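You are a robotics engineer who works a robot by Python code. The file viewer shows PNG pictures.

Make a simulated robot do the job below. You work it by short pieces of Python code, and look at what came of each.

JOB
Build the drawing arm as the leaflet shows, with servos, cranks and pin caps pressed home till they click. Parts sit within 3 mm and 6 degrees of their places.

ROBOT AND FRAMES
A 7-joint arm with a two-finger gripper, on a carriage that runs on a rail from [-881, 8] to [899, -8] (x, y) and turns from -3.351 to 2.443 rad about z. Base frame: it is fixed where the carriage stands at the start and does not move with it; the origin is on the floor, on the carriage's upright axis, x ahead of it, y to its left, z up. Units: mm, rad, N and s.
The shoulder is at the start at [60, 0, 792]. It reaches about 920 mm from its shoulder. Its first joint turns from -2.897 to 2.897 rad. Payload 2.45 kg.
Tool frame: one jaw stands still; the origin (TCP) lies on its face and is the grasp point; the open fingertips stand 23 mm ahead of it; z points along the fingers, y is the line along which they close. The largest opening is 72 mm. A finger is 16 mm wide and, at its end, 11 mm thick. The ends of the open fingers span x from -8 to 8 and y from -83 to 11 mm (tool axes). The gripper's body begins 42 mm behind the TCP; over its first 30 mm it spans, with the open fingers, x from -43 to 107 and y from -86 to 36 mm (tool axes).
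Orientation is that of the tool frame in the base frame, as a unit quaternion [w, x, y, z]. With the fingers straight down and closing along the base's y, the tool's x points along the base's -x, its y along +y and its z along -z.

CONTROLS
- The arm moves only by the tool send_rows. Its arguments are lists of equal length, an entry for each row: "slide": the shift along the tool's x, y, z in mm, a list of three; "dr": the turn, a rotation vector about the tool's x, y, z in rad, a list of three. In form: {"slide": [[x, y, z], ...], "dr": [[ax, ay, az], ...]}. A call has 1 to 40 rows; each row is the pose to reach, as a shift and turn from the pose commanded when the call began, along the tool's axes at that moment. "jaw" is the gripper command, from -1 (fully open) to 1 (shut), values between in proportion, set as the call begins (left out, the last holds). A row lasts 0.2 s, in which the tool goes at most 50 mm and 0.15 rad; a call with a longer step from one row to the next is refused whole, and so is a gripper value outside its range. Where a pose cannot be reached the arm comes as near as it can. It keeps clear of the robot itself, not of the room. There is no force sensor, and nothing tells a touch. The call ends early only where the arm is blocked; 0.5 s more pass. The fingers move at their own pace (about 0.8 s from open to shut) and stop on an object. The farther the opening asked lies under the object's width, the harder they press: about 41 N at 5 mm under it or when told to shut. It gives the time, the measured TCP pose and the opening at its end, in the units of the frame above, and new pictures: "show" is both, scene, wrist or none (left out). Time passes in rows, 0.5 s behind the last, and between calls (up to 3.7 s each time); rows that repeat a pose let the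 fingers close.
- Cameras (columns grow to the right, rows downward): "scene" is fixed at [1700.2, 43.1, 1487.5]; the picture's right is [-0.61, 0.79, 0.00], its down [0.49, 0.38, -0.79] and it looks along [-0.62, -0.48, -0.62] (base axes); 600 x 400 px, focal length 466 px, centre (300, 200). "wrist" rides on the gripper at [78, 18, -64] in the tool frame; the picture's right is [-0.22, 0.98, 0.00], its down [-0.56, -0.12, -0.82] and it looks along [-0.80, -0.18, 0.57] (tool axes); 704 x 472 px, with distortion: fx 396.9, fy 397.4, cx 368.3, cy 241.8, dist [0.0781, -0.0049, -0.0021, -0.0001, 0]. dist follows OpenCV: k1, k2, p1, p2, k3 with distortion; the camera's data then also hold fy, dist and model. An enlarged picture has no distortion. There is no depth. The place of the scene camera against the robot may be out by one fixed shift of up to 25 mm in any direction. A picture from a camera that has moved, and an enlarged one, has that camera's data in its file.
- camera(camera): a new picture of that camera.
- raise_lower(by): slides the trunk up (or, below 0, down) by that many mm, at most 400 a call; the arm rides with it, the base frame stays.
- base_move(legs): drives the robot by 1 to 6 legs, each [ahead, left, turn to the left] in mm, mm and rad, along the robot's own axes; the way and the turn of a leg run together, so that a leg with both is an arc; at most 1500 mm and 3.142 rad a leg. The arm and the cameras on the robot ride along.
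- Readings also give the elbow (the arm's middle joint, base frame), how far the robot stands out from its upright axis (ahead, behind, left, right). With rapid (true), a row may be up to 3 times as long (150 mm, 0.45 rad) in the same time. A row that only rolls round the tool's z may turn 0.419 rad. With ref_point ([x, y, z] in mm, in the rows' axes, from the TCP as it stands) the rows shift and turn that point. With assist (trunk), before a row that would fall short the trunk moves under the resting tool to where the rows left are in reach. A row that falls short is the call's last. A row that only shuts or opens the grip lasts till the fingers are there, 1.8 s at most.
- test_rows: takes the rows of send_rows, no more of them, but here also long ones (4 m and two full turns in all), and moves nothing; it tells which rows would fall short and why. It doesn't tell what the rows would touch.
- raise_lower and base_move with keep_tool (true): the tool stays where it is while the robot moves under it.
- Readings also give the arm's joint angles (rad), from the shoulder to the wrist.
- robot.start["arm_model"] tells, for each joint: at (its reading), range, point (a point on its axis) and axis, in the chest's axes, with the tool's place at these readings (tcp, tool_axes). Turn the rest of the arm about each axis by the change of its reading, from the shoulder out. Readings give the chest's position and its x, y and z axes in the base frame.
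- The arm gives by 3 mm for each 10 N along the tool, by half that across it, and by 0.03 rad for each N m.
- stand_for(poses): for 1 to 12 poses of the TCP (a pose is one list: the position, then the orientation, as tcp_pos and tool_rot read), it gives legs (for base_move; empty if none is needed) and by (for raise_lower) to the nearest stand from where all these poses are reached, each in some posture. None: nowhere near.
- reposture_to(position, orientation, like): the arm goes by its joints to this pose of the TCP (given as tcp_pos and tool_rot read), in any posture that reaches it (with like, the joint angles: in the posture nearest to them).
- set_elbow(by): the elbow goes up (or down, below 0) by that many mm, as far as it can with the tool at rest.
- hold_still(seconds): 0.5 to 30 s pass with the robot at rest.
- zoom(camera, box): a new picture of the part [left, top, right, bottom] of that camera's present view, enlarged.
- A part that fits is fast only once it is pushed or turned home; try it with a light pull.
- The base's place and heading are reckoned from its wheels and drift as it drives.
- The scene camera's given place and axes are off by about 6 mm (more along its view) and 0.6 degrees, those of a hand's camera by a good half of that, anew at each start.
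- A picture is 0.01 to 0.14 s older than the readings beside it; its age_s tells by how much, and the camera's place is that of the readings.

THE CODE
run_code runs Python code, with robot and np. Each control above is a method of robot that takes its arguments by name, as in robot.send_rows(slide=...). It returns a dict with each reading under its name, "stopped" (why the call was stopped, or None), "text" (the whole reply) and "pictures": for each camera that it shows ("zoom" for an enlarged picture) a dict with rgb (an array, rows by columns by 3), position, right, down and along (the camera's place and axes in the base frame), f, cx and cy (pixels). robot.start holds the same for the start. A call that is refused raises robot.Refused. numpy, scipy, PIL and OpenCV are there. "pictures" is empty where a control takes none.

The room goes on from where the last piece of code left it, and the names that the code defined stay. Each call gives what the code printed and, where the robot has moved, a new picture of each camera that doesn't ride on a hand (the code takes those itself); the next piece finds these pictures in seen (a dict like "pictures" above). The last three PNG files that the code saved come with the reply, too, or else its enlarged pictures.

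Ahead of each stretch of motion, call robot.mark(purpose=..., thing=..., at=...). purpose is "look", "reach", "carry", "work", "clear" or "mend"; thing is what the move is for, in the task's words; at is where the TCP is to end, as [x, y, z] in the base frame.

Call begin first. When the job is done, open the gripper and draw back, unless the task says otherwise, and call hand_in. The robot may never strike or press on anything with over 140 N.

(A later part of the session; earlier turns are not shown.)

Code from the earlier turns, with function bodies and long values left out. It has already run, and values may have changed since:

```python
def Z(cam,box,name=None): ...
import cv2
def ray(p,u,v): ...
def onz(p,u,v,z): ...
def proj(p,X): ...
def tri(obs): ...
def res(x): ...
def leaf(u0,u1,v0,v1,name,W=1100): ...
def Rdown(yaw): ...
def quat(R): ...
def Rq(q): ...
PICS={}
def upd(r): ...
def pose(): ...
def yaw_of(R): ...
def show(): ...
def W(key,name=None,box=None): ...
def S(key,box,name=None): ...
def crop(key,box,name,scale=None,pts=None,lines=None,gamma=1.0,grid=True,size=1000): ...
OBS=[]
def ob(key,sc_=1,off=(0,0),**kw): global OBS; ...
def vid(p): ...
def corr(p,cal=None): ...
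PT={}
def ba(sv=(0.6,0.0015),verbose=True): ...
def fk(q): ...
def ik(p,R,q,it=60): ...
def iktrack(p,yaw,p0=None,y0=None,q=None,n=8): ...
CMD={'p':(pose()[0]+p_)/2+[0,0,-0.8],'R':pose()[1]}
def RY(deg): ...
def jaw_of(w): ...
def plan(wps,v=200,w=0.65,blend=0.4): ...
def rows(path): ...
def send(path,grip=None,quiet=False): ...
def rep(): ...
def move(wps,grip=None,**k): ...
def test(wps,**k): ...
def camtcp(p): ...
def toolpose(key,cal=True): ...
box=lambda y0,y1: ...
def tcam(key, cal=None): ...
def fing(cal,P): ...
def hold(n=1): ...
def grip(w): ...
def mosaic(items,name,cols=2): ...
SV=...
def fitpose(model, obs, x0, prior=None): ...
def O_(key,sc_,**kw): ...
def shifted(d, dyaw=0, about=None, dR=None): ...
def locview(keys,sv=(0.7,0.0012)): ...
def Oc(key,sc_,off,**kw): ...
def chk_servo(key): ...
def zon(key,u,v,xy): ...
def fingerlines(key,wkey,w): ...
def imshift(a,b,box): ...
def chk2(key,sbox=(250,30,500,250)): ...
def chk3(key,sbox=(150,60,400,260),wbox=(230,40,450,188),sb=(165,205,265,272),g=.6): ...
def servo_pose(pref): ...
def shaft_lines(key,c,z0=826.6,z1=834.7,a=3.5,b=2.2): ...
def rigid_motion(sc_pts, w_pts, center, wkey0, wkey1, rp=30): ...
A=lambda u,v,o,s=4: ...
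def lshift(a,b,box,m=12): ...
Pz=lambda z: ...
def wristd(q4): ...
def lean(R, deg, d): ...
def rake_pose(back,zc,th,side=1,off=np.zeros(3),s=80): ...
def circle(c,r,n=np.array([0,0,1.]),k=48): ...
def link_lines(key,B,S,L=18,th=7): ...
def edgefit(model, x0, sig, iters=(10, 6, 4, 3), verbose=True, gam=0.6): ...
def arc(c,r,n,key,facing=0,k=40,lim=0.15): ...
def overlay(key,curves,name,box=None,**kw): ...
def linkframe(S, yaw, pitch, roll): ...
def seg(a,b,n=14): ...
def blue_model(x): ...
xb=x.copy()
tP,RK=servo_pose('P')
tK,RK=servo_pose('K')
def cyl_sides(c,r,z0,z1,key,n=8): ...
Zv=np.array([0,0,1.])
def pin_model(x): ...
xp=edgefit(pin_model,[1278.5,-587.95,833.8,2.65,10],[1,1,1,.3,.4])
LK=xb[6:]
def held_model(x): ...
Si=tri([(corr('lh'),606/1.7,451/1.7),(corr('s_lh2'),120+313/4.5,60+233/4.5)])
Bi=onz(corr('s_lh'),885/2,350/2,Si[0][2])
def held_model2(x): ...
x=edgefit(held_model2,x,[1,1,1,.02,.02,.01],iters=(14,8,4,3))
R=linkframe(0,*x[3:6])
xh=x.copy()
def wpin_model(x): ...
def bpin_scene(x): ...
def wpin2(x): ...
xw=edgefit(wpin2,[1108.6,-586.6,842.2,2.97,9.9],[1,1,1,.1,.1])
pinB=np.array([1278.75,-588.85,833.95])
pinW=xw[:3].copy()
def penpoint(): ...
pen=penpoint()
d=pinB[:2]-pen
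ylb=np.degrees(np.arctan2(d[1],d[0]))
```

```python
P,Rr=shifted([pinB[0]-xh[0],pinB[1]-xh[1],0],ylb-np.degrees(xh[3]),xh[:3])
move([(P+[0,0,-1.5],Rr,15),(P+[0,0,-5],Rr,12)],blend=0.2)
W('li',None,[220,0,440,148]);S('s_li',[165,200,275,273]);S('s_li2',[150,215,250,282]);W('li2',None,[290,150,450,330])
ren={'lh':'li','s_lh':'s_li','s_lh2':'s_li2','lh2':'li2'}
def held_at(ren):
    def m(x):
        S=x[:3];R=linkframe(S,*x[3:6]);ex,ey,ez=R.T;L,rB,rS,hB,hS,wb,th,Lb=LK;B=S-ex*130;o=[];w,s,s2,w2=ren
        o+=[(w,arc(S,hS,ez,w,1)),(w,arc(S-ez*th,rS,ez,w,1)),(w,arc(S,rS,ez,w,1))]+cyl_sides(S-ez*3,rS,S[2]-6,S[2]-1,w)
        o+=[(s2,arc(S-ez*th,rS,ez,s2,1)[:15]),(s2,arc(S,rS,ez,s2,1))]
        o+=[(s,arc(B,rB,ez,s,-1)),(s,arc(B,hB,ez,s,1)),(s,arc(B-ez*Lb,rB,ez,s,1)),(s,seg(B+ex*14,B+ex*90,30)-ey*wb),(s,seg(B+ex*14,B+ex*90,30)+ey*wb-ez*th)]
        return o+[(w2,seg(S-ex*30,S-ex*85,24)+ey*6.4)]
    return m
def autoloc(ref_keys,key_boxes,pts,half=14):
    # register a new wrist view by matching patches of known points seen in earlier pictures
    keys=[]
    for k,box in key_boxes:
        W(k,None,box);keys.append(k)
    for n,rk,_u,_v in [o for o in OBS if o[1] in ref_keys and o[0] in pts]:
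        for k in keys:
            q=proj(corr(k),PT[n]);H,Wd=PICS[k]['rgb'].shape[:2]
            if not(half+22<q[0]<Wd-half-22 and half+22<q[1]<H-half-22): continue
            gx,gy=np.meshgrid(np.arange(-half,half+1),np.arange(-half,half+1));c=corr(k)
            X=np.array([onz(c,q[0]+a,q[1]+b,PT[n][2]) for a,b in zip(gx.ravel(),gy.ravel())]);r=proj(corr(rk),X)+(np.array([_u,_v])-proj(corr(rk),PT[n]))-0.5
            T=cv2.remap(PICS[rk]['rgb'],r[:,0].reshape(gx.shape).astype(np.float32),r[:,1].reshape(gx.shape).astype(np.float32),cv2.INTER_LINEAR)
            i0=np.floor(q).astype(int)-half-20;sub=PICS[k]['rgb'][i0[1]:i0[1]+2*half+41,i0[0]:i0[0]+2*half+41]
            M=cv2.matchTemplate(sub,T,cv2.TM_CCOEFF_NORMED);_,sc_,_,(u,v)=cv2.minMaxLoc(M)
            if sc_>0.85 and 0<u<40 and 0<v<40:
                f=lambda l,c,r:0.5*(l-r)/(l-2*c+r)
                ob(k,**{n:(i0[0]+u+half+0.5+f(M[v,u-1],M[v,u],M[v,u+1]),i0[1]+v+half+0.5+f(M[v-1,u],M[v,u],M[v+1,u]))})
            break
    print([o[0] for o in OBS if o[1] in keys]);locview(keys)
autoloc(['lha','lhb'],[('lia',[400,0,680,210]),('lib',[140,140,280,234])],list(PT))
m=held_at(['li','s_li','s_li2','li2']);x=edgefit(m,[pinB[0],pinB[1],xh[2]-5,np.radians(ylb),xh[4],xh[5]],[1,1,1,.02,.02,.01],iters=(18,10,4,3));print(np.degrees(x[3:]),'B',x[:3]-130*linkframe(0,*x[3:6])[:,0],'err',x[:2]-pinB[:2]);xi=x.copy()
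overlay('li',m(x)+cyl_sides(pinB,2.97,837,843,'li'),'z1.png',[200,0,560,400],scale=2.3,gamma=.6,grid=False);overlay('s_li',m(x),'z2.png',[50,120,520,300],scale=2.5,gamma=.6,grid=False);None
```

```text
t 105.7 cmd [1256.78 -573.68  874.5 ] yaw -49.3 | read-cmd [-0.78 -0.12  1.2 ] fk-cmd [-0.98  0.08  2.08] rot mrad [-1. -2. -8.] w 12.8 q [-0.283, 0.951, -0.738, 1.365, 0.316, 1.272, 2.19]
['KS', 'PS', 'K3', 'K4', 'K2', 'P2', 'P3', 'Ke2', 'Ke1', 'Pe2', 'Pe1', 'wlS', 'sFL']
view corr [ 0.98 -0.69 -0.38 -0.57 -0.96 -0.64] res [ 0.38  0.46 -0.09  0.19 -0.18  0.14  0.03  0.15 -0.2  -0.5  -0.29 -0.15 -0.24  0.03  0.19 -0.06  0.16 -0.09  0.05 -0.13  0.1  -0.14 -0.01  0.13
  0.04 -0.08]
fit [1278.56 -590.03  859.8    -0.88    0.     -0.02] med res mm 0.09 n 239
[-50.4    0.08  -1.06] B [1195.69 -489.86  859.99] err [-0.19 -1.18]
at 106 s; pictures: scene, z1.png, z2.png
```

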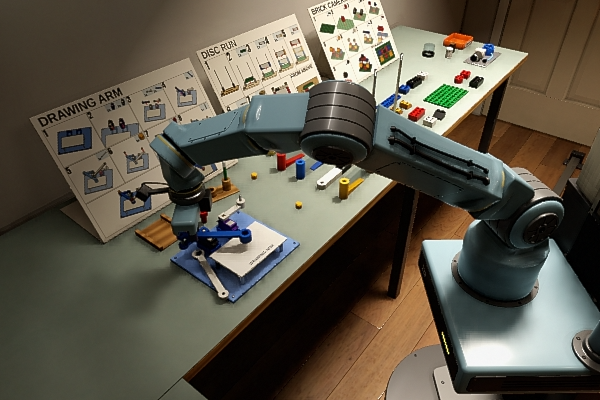

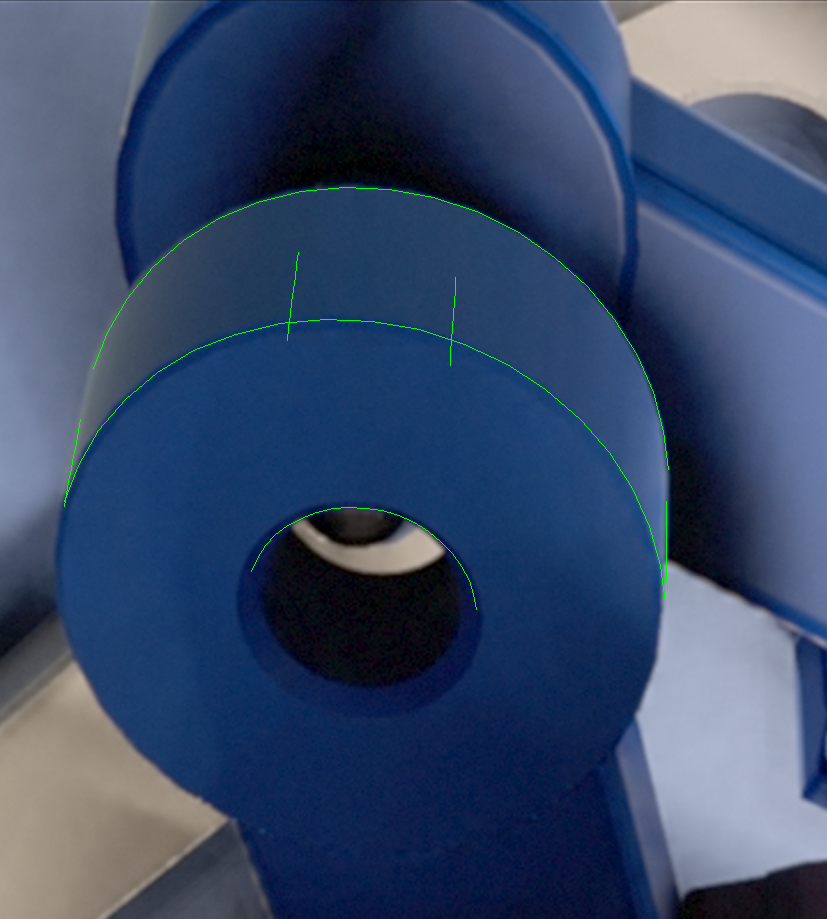

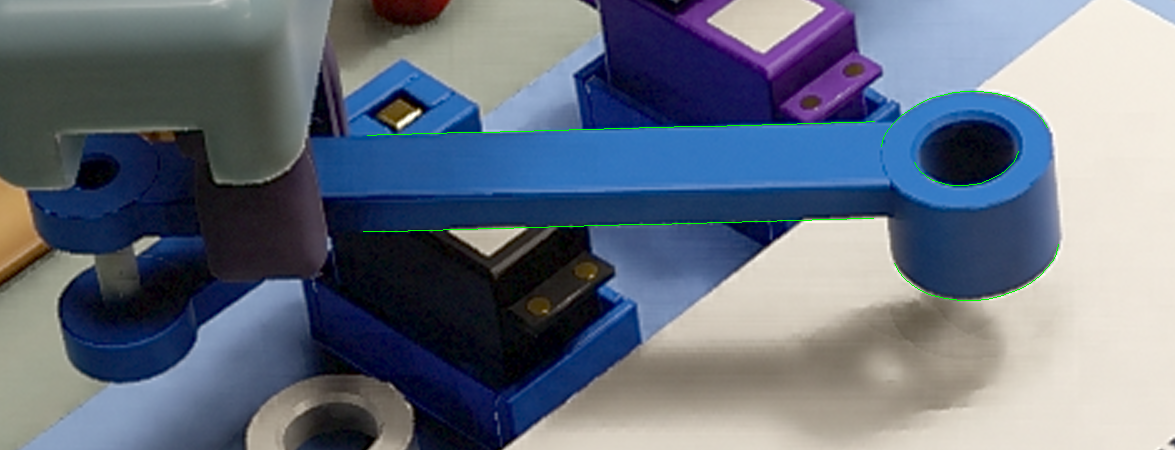

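```python
P,Rr=shifted([0.15,0.9,0],0.35,xi[:3])
move([(P+[0,0,-0.7],Rr,6),(P+[0,0,-17.0],Rr,16)],blend=0.2)
W('lj',None,[220,0,440,148]);S('s_lj',[165,200,275,273]);S('s_lj2',[150,215,250,282]);W('lj2',None,[290,150,450,330])
autoloc(['lia','lib'],[('lja',[400,20,704,250]),('ljb',[140,150,280,244])],list(PT))
m=held_at(['lj','s_lj','s_lj2','lj2']);x=edgefit(m,[pinB[0],pinB[1],xi[2]-17,np.radians(ylb),xh[4],xh[5]],[1,1,1,.02,.02,.01],iters=(18,10,4,3));print(np.degrees(x[3:]),'B',x[:3]-130*linkframe(0,*x[3:6])[:,0],'err',x[:2]-pinB[:2]);xj=x.copy()
overlay('lj',m(x),'z1.png',[200,0,560,400],scale=2.3,gamma=.6,grid=False);overlay('s_lj',m(x),'z2.png',[50,50,520,330],scale=2.5,gamma=.6,grid=False);None
```

```text
t 107.3 cmd [1256.83 -572.91  857.5 ] yaw -49.0 | read-cmd [-0.73 -0.19  1.4 ] fk-cmd [-1.3  -0.15  2.05] rot mrad [ 3.  1. -5.] w 12.8 q [-0.279, 0.972, -0.726, 1.377, 0.342, 1.237, 2.183]
['KS', 'PS', 'K3', 'K4', 'K2', 'P2', 'P3', 'Ke2', 'Ke1', 'Pe2', 'Pe1', 'wlS', 'sFL']
view corr [ 0.33  0.53 -0.68 -0.49 -0.65  0.34] res [ 0.37  0.67 -0.07  0.13 -0.5   0.26  0.1   0.15 -0.19 -0.88 -0.26 -0.17 -0.19 -0.02  0.14  0.08  0.16 -0.01  0.04 -0.13  0.14 -0.17  0.06  0.2
  0.14 -0.14]
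fit [1278.55 -589.09  842.52   -0.87    0.01   -0.01] med res mm 0.09 n 242
[-49.84   0.34  -0.74] B [1194.71 -489.75  843.29] err [-0.2  -0.24]
at 107 s; pictures: scene, z1.png, z2.png
```

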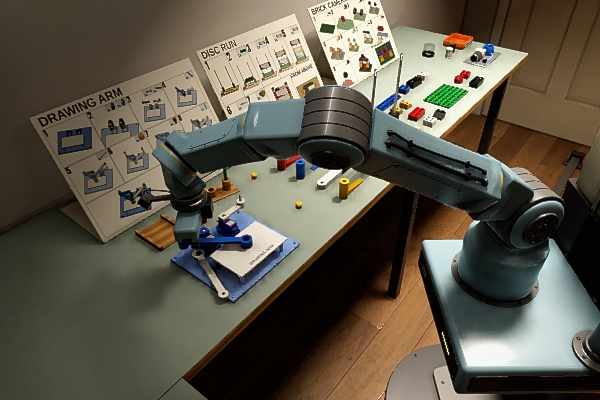

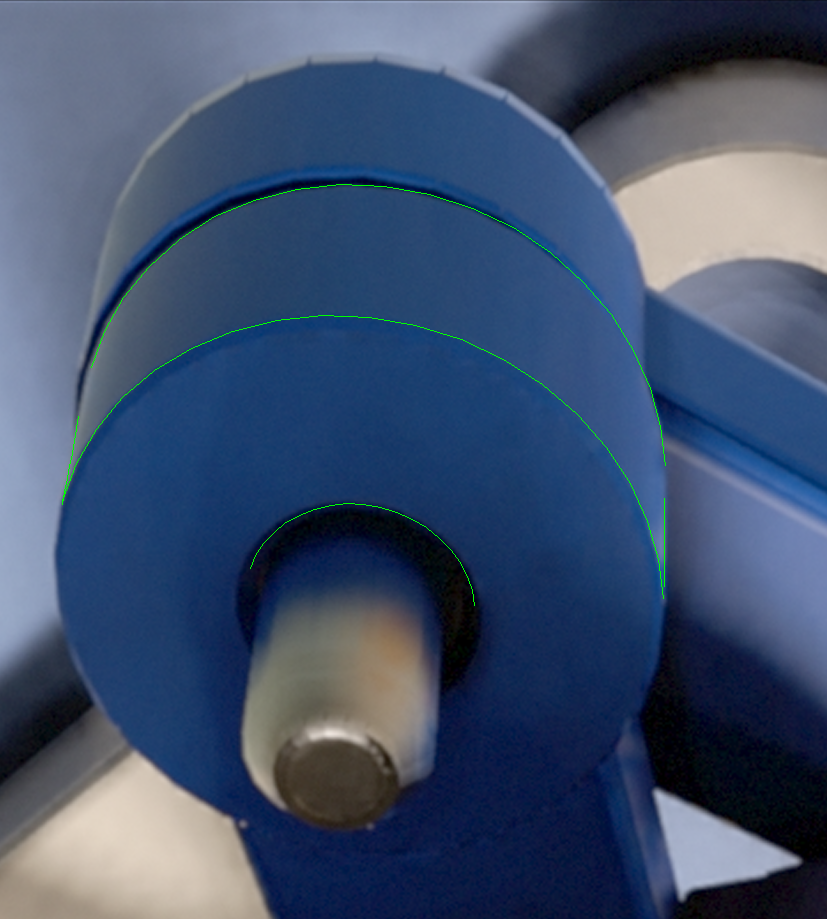

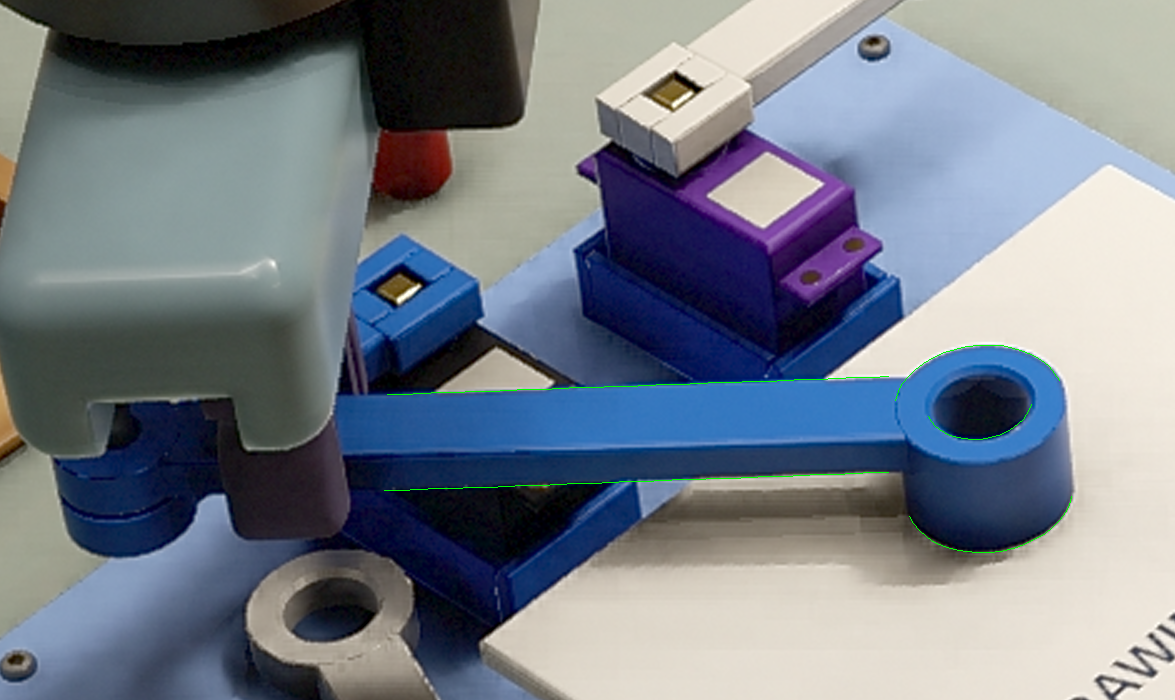

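```python
move([(CMD['p']+[0,0,-0.7],None,6)],blend=0.0)
robot.mark(purpose='clear',thing='blue link',at=list(CMD['p']+[0,0,35]))
grip(19.5)
S('s_lk',[165,200,275,273])
def boss_model(keys,z=None):
    def m(x):
        B=x[:3];L,rB,rS,hB,hS,wb,th,Lb=LK;o=[]
        for s in keys: o+=[(s,arc(B,rB,Zv,s,-1)),(s,arc(B,hB,Zv,s,1)),(s,arc(B-Zv*Lb,rB,Zv,s,1))]
        return o+[]
    return m
def boss_from_scene(key,B0):
    # big ring on the 130 mm circle round the blue pin
    def m(x):
        B=np.r_[pinB[:2]-130*np.array([np.cos(x[0]),np.sin(x[0])]),x[1]];return boss_model([key])(B)
    x=edgefit(m,[np.arctan2(*(pinB[:2]-B0[:2])[::-1]),B0[2]],[.03,1],iters=(25,12,5,3));B=np.r_[pinB[:2]-130*np.array([np.cos(x[0]),np.sin(x[0])]),x[1]]
    print('B',B,'yaw',np.degrees(x[0]),'to white pin',np.linalg.norm(B[:2]-pinW[:2]));overlay(key,m(x),'z1.png',[50,50,520,330],scale=2.5,gamma=.6,grid=False);return B
Bb=boss_from_scene('s_lk',np.array([1194.7,-489.7,842.3]))
# finger thickness profile from the hand camera
c=tcam('kc')
for u,v in[(1060,115),(1110,230),(1128,430),(1165,530),(1185,680),(1196,790)]:
    o,d=ray(c,u/1.7,v/1.7);print([ (o+d*(xx-o[0])/d[0]).round(1) for xx in(8,4)])
```

```text
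t 107.7 cmd [1256.83 -572.91  856.8 ] yaw -49.0 | read-cmd [-0.73 -0.19  2.  ] fk-cmd [-0.84 -0.13  2.1 ] rot mrad [ 5.  2. -5.] w 12.8 q [-0.279, 0.974, -0.726, 1.375, 0.342, 1.239, 2.183]
t 108.3 cmd [1256.83 -572.91  856.8 ] yaw -49.0 | read-cmd [-0.83 -0.19  1.7 ] fk-cmd [-0.84 -0.13  2.1 ] rot mrad [ 5.  2. -5.] w 19.5 q [-0.279, 0.974, -0.726, 1.375, 0.342, 1.239, 2.183]
fit [ -0.84 839.55] med res mm 0.09 n 58
B [1191.85 -492.16  839.55] yaw -48.05416784604162 to white pin 125.68726009689074
[array([ 8. , 11.6, 20.7]), array([ 4. , 11.3, 25.6])]
[array([ 8. , 13.7, 10.5]), array([ 4. , 13.6, 14.9])]
[array([ 8. , 13.6, -4.1]), array([ 4. , 13.5, -0.5])]
[array([  8. ,  14.8, -10.8]), array([ 4. , 14.8, -7.6])]
[array([  8. ,  15. , -19.6]), array([  4. ,  14.9, -16.9])]
[array([  8. ,  14.9, -25.5]), array([  4. ,  14.8, -23.1])]
at 108 s; pictures: scene, z1.png
```

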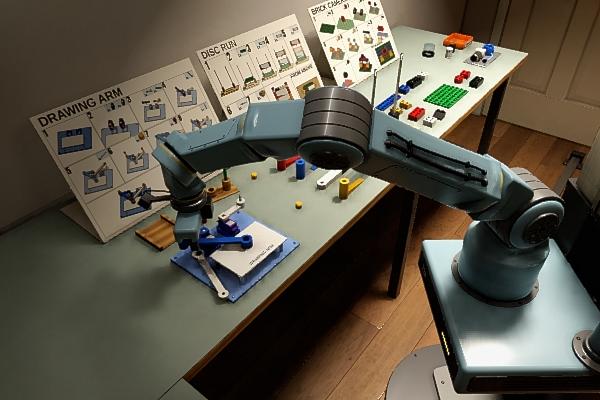

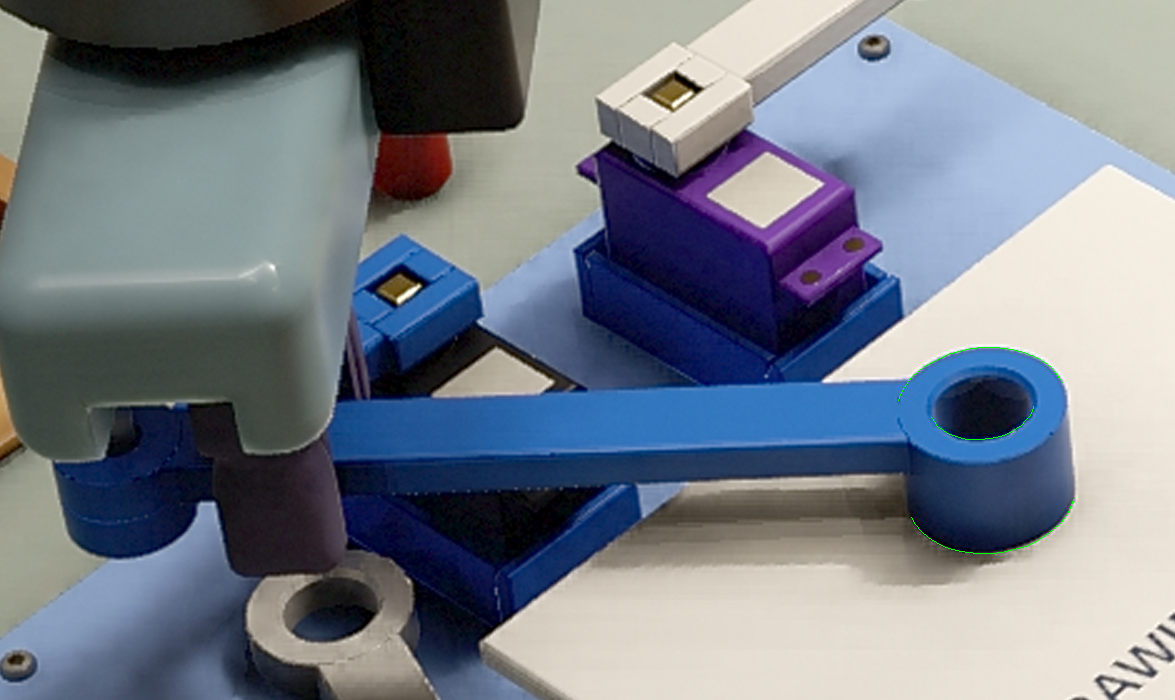

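```python
W('lk',None,[220,0,440,148]);W('lk2',None,[290,150,450,330]);S('s_lk2',[150,215,250,282])
autoloc(['lja','ljb'],[('lka',[400,20,704,250]),('lkb',[140,150,280,244])],list(PT))
m=held_at(['lk','s_lk','s_lk2','lk2']);x=edgefit(m,xj+[0,0,-.7,0,0,0],[1,1,1,.02,.02,.01],iters=(18,10,4,3));Bb=x[:3]-130*linkframe(0,*x[3:6])[:,0];print(np.degrees(x[3:]),'B',Bb,'err',x[:2]-pinB[:2],np.linalg.norm(Bb[:2]-pinW[:2]));xk=x.copy()
overlay('lk2',m(x)+[('lk2',circle(Bb,12.75))],'z2.png',scale=1.7,gamma=.6,grid=False)
# pen
S('s_pen2',[180,150,280,217]);crop('s_pen2',[180,20,380,280],'z3.png',scale=3.5,gamma=.8);None
```

```text
['KS', 'PS', 'K3', 'K4', 'K2', 'P2', 'P3', 'Ke2', 'Ke1', 'Pe2', 'Pe1', 'wlS', 'sFL']
view corr [ 0.24  0.63 -0.76 -0.11 -0.58  0.01] res [ 0.39  0.6  -0.08  0.15 -0.45  0.23  0.06  0.15 -0.13 -0.96 -0.26 -0.11 -0.19  0.03  0.16  0.04  0.18 -0.03  0.01 -0.11  0.07 -0.14  0.09  0.23
  0.11 -0.1 ]
fit [1278.94 -588.43  841.9    -0.87    0.01   -0.  ] med res mm 0.09 n 242
[-49.57   0.54  -0.14] B [1194.63 -489.48  843.11] err [0.19 0.42] 129.53074194957117
at 108 s; pictures: z2.png, z3.png
```

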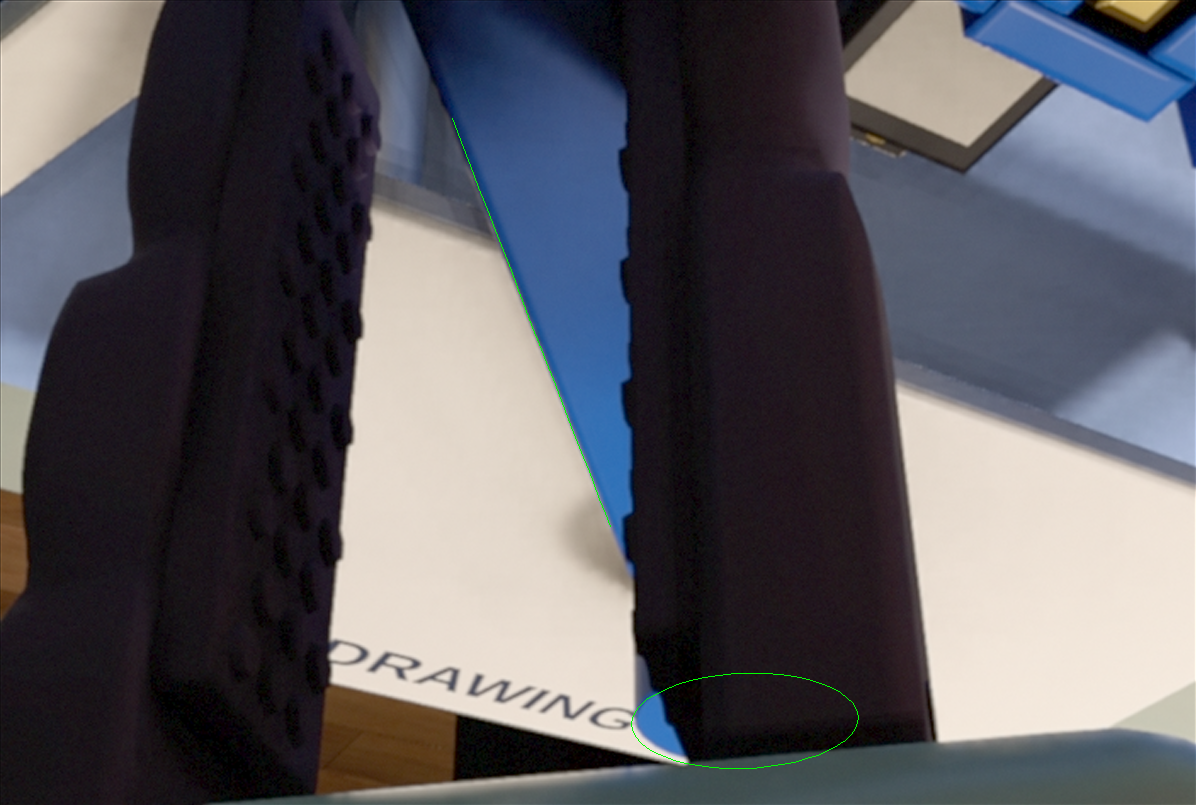

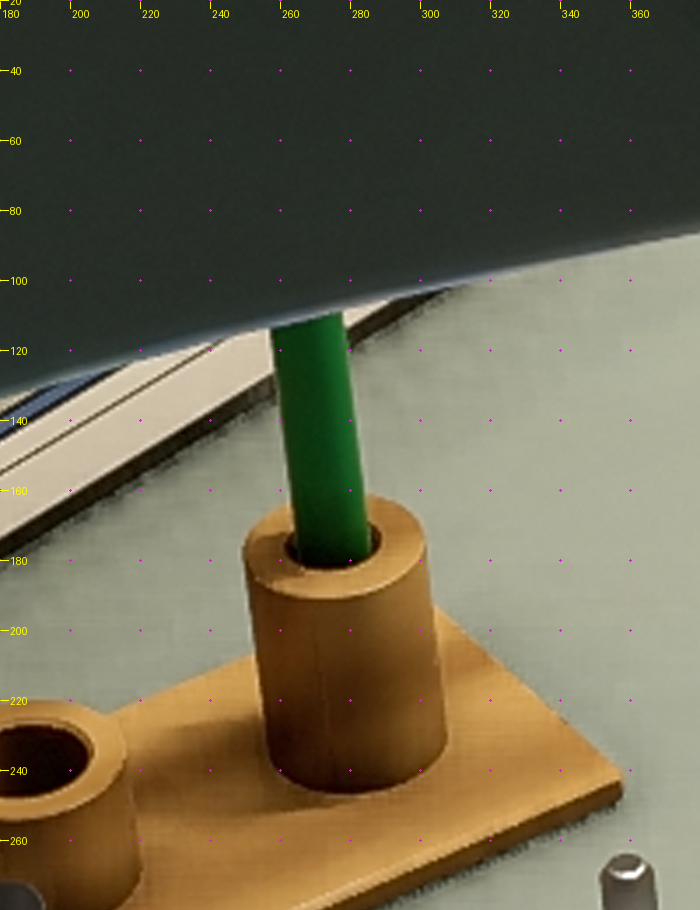

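```python
wB,wS=PT['wlB'].copy(),PT['wlS'].copy();uw=wS-wB;uw[2]=0;uw/=np.linalg.norm(uw);yww=np.degrees(np.arctan2(uw[1],uw[0]));Rw=RY(yww)
OFF=np.array([-1.0,0.0,1.6])
gw=wS-20.5*uw+Rw[:,1]*7.0+[0,0,24-6.4]-OFF
pre=gw+Rw[:,1]*2.5+[0,0,33]
y_=CMD['R'][:,1]
move([(CMD['p']+y_*2.6,None,12),(CMD['p']+y_*2.8+[0,0,10],None,45),(CMD['p']+y_*2.8+[0,0,32],None,100)],blend=0.2)
wps=[(CMD['p']+[25,40,8],RY(5)),(pre+[0,-3,28],Rw),(pre,Rw,90)]
test(wps)
robot.mark(purpose='reach',thing='white link',at=list(gw))
move(wps,w=0.7)
W('va0','w.png');print(toolpose('va0')[0]-CMD['p'])
W('va',None,[220,0,440,148]);crop('va',[0,0,704,474],'z1.png',scale=1.7,gamma=.9)
```

```text
t 109.8 cmd [1254.72 -574.75  888.8 ] yaw -49.0 | read-cmd [-1.42 -0.55  1.  ] fk-cmd [-2.47 -1.3   1.37] rot mrad [ 5.  2. -5.] w 19.5 q [-0.276, 0.935, -0.744, 1.351, 0.29, 1.307, 2.175]
every row is in reach
t 113.9 cmd [1304.   -477.77  844.26] yaw 69.1 | read-cmd [-0.4  -0.23  0.74] fk-cmd [-0.81 -0.34  0.67] rot mrad [ 0.  0. -2.] w 19.5 q [-0.171, 0.782, -0.185, 1.607, -0.047, 0.897, 0.7]
[-0.78 -0.15  0.49]
at 114 s; pictures: scene, w.png, z1.png
```

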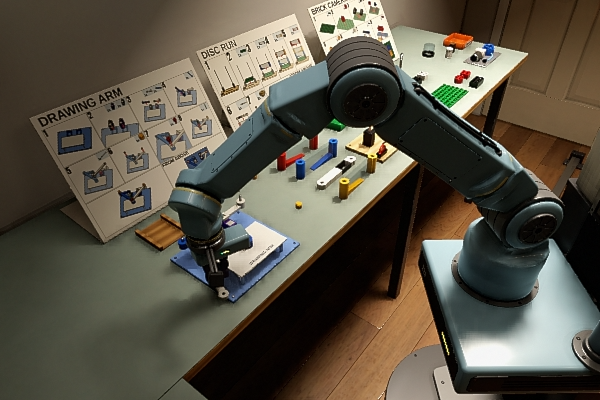

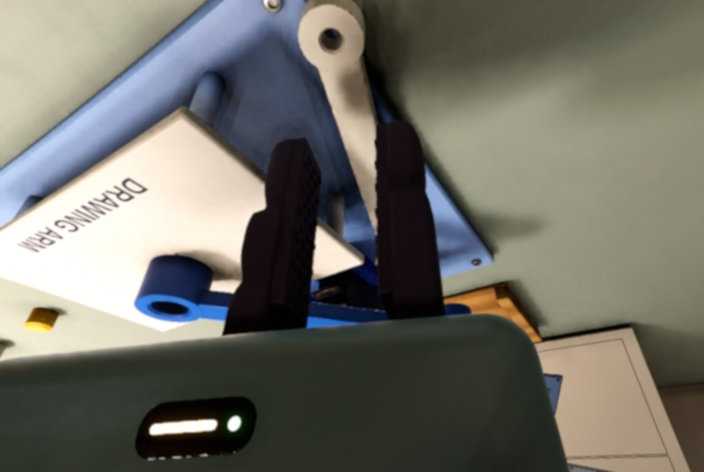

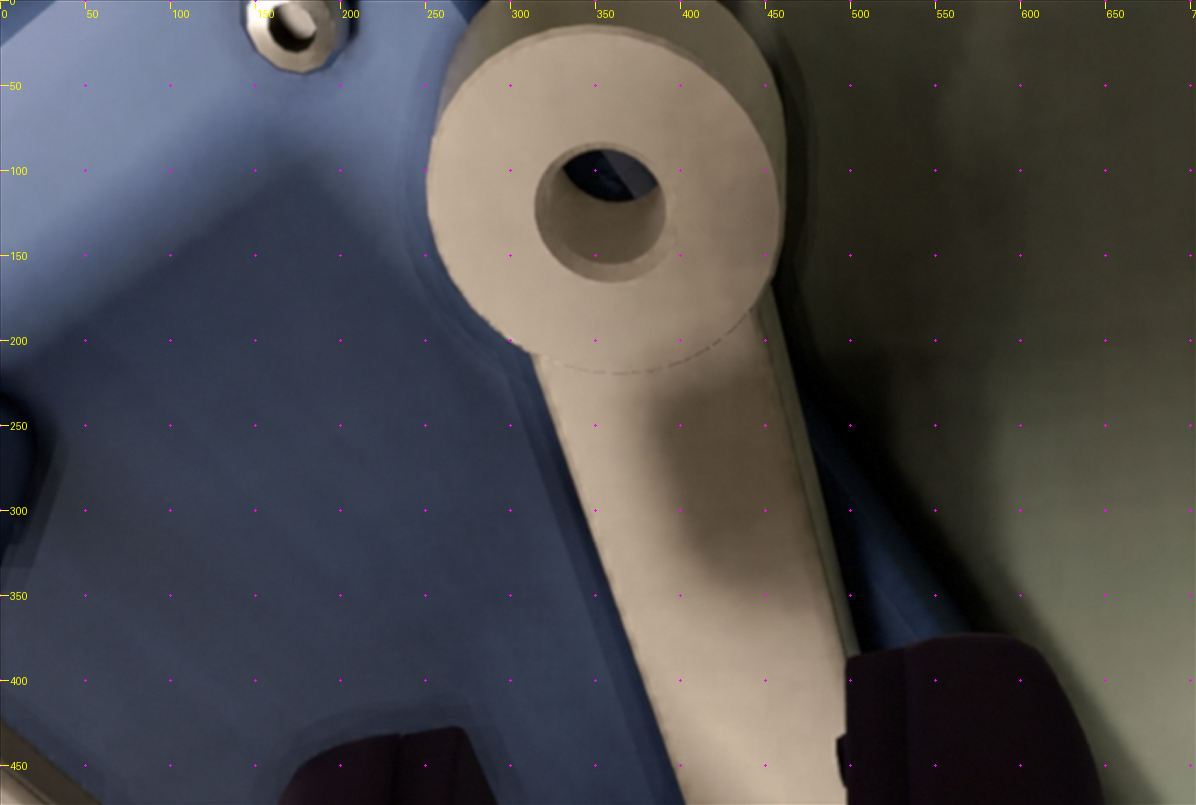

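```python
W('vb',None,[110,235,260,336]);W('vc',None,[420,220,540,301]);W('vd',None,[130,70,250,151]);S('s_va',[205,205,305,272])
crop('vc',[0,0,704,474],'z1.png',scale=1,gamma=.7);crop('vd',[0,0,704,474],'z2.png',scale=1,gamma=1)
crop('vb',[0,0,704,474],'z3.png',scale=1.3,gamma=.7,lines=[proj(corr('vb'),circle(Bb,12.75)),proj(corr('vb'),circle(Bb,7.95))]);None
```

```text
at 114 s; pictures: z1.png, z2.png, z3.png
```

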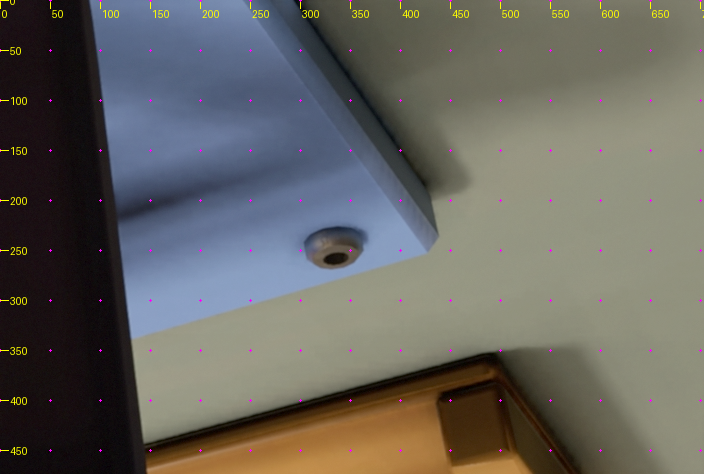

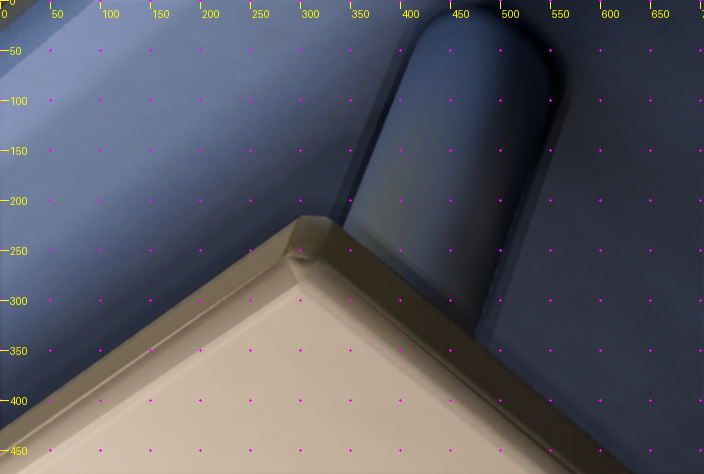

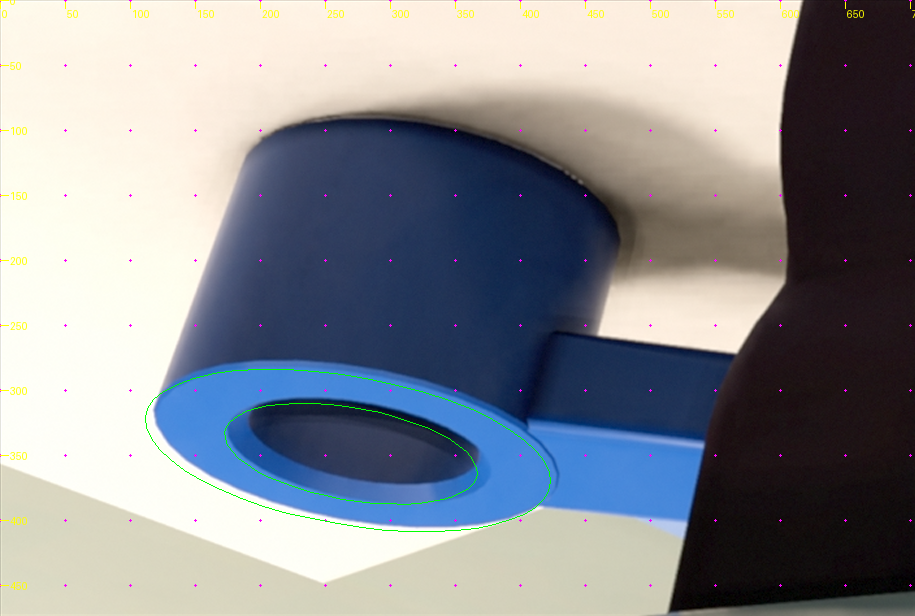

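```python
ob('va',1.7,wlS=(603,212),sFL=(293,27));ob('vc',sBL=(336,258));ob('vd',tFL=(300,268));locview(['va','vc','vd'])
x=edgefit(boss_model(['vb','s_lk']),Bb,[1,1,1],iters=(12,8,4,3));Bb=x[:3].copy();print('to pins',np.linalg.norm(Bb[:2]-pinW[:2]),np.linalg.norm(Bb[:2]-pinB[:2]))
t,R=toolpose('va');print('S in tool',(wS-t)@R,'yaw',yaw_of(R),yww,t-CMD['p'],PT['tFL'],PT['tBL'])
for y in(-19.5,-34.5): print([(t+R@[xx,y,0])[:2].round(1) for xx in(8,-8)])
```

```text
view corr [ 0.13  0.69  0.2   0.42 -0.07  0.47] res [ 0.17  0.04 -0.15  0.08  0.09 -0.08 -0.14 -0.05]
fit [1193.9  -489.89  842.32] med res mm 0.09 n 114
to pins 128.74185544485866 130.35726676650646
S in tool [19.77 -9.83 49.66] yaw 69.07515369611225 69.09292370420167 [-0.61  0.55  0.66] [1264.37 -438.27  822.73] [1263.61 -529.61  822.8 ]
[array([1288. , -462.8]), array([1282.3, -477.7])]
[array([1274. , -457.4]), array([1268.3, -472.4])]
at 114 s; pictures: none, as the robot has not moved
```

```python
y_=R[:,1];g=CMD['p']+[0,0,-31.8]
move([(g+[0,0,3],None,50),(g-y_*1.3,None,14)],blend=0.25)
send([(g-y_*2.0,CMD['R']),(g-y_*2.9,CMD['R']),(g-y_*2.9,CMD['R'])],0)
W('vg',None,[220,0,440,148]);crop('vg',[0,0,704,474],'z1.png',scale=1.3,gamma=.9);print(toolpose('vg')[0]-CMD['p'])
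```

```text
t 115.3 cmd [1302.79 -477.3   812.46] yaw 69.1 | read-cmd [-0.09  0.2   0.44] fk-cmd [-1.53  0.2   1.43] rot mrad [ 0.  0. -2.] w 19.5 q [-0.164, 0.829, -0.175, 1.625, -0.014, 0.82, 0.712]
t 116.5 cmd [1301.29 -476.73  812.46] yaw 69.1 | read-cmd [ 0.11  1.13 -0.16] fk-cmd [-0.99  0.46  1.28] rot mrad [-1.  2. -2.] w 13.0 q [-0.162, 0.827, -0.173, 1.63, -0.012, 0.817, 0.712]
[-0.59  0.77  0.65]
at 117 s; pictures: scene, z1.png
```

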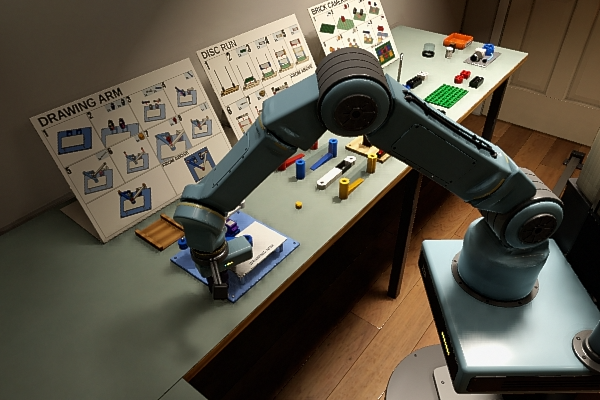

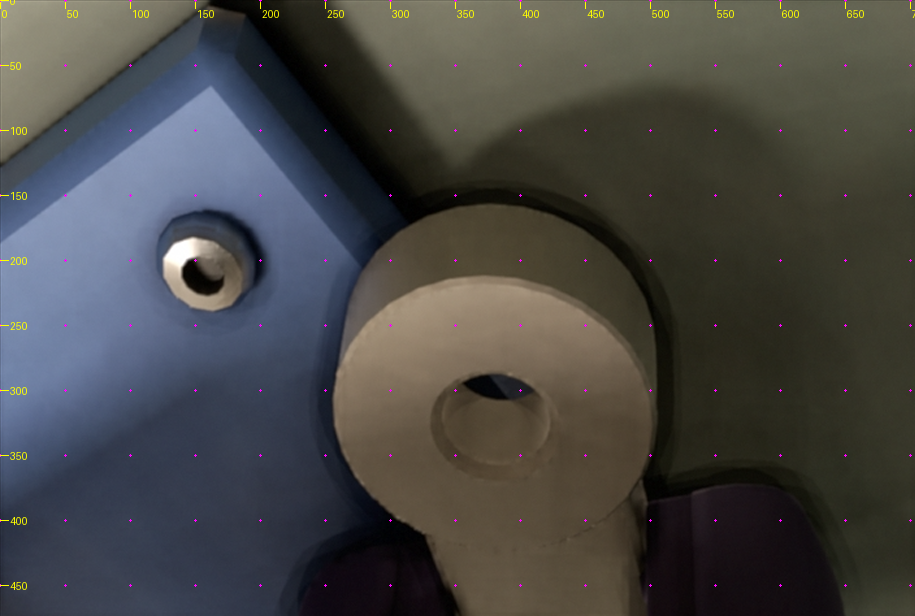

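```python
crop('o2d',[150,100,500,420],'z3.png',scale=3,gamma=.9)
hold_c=onz(corr('s_pen'),562/2,408/2,784.5);print('holder base',hold_c,'pen top',zon('s_pen',525/2,75/2,hold_c),'holder top',zon('s_pen',551/2,291/2,hold_c))
d=pinW[:2]-Bb[:2];ylw=np.degrees(np.arctan2(d[1],d[0]))%360;RL=RY(ylw)
OFF=np.array([-0.8,0.3,1.3])
hov=np.r_[pinW[:2],889.5]-19.8*RL[:,0]+6.4*RL[:,1]-OFF
p0=CMD['p'].copy();R0=CMD['R']
wps=[(p0+[1,0.5,5],R0,25),(p0+[38,21,9],R0,70),(p0+[42,22,92],R0,130),(np.array([1290,-470,912.]),RY(115)),(np.array([1190,-525,912.]),RY(185)),(hov+[4,4,16],RL),(hov,RL,45)]
test(wps);print(ylw,hov)
```

```text
holder base [1044.18 -702.03  784.5 ] pen top (np.float64(869.79), np.float64(0.94)) holder top (np.float64(815.29), np.float64(0.75))
every row is in reach
228.61339181910066 [1117.87 -567.69  888.2 ]
at 117 s; pictures: scene, z3.png
```

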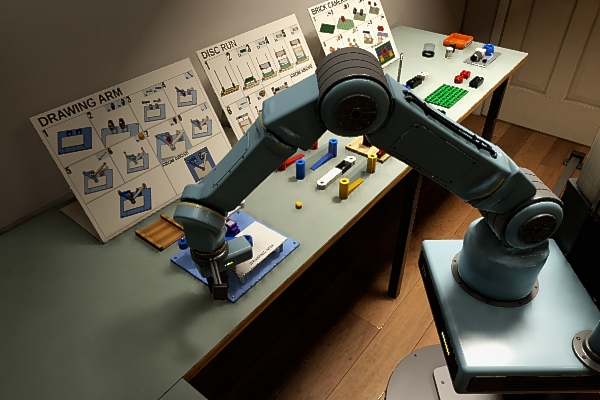

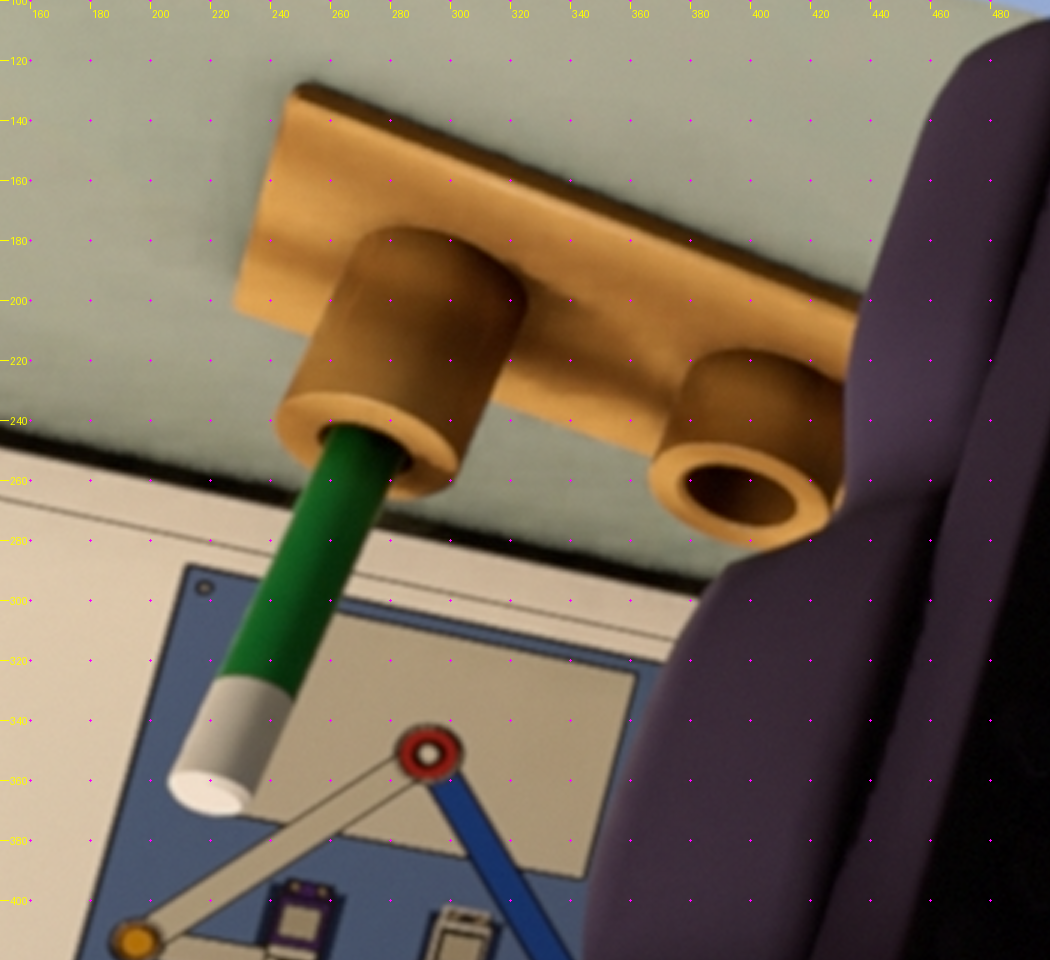

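```python
robot.mark(purpose='carry',thing='white link',at=list(hov+[0,0,-21]))
move(wps,w=0.7)
W('vh0','w.png');print(toolpose('vh0')[0]-CMD['p'])
W('vh',None,[220,0,440,148]);crop('vh',[0,0,704,474],'z1.png',scale=1.7,gamma=.9)
S('s_vh',[180,180,285,250]);crop('s_vh',[0,0,600,400],'z2.png',scale=2,gamma=.9)
```

```text
t 123.3 cmd [1117.87 -567.69  888.2 ] yaw -131.4 | read-cmd [-2.57 -1.11 -0.8 ] fk-cmd [-1.53 -0.85  0.64] rot mrad [ 6.  1. -5.] w 13.0 q [0.618, 0.719, 0.449, 1.649, -0.653, 1.014, -2.033]
[-1.01 -0.6   1.29]
at 123 s; pictures: scene, w.png, z1.png, z2.png
```

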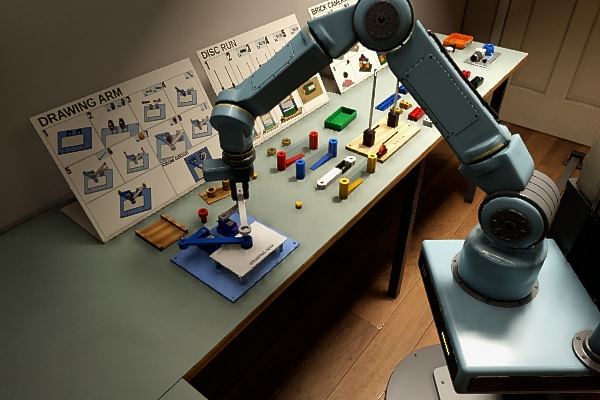

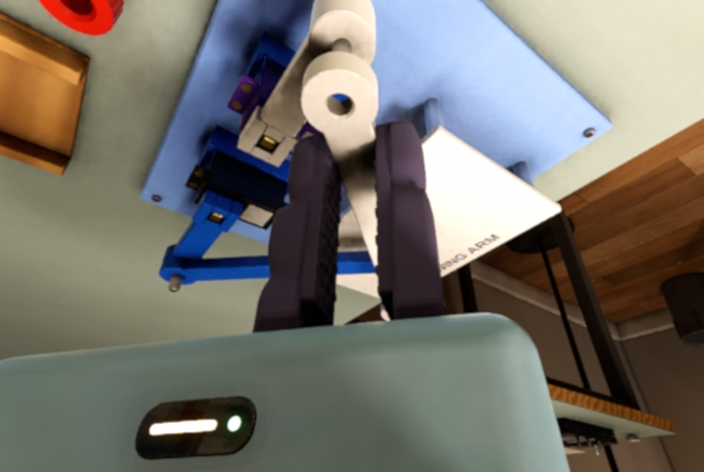

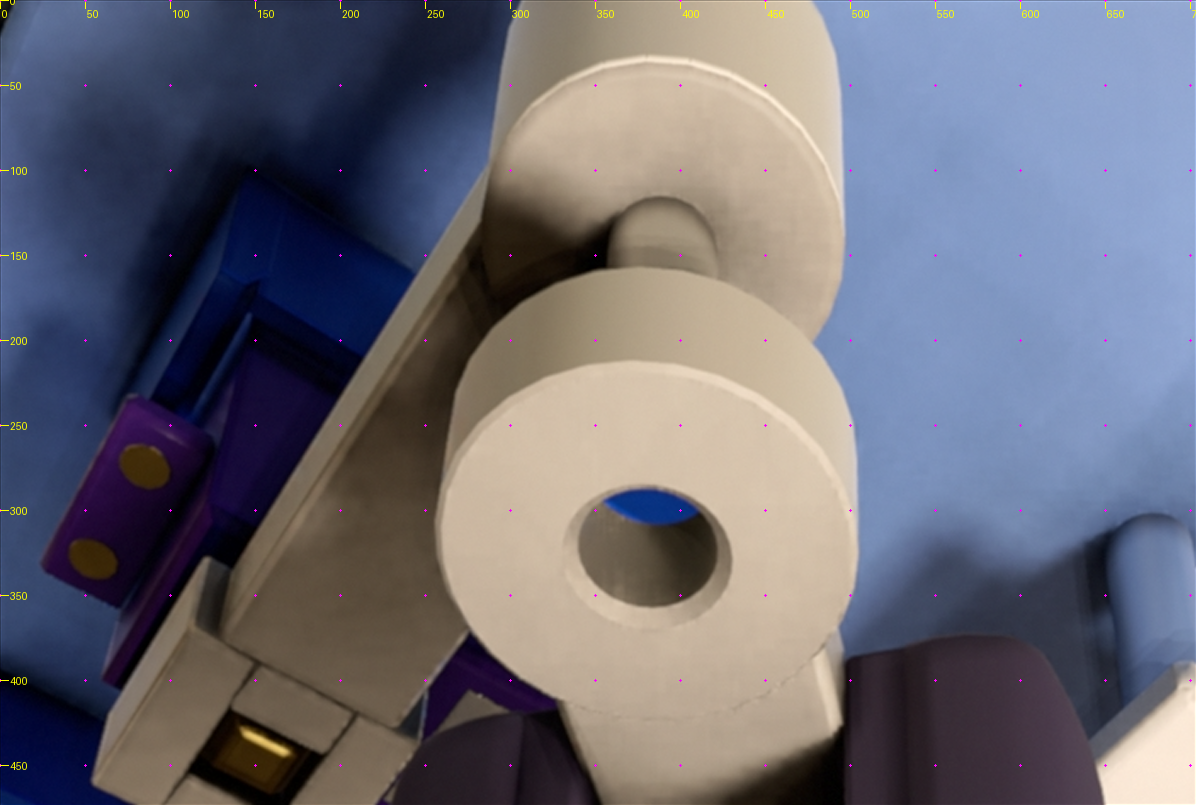

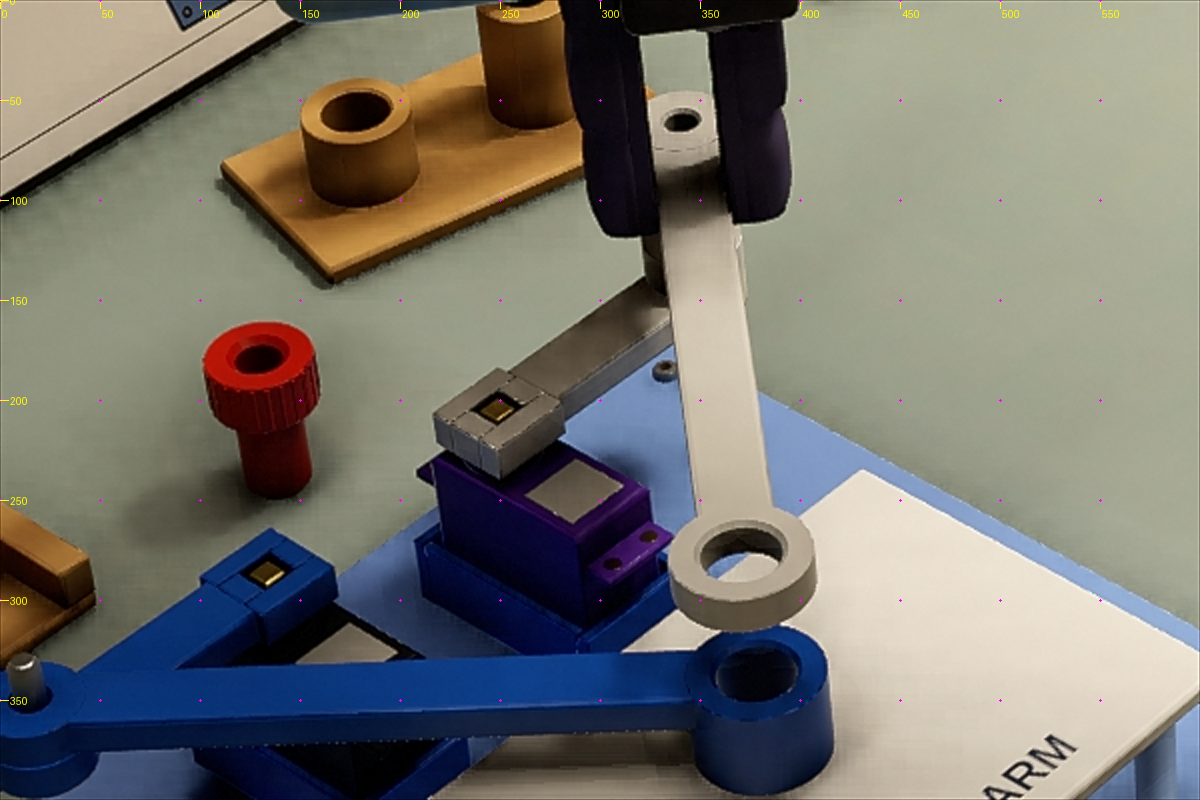

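```python
W('vha',None,[130,160,300,300]);W('vhb',None,[530,90,650,171]);W('vh2',None,[290,150,450,330])
ob('vh',1.7,Pe1=(145,466),Pe2=(93,558),PS=(252,757))
crop('vha',[100,0,650,474],'z1.png',scale=2,gamma=.7);crop('vhb',[0,0,704,474],'z2.png',scale=1,gamma=.8);None
```

```text
at 123 s; pictures: z1.png, z2.png
```

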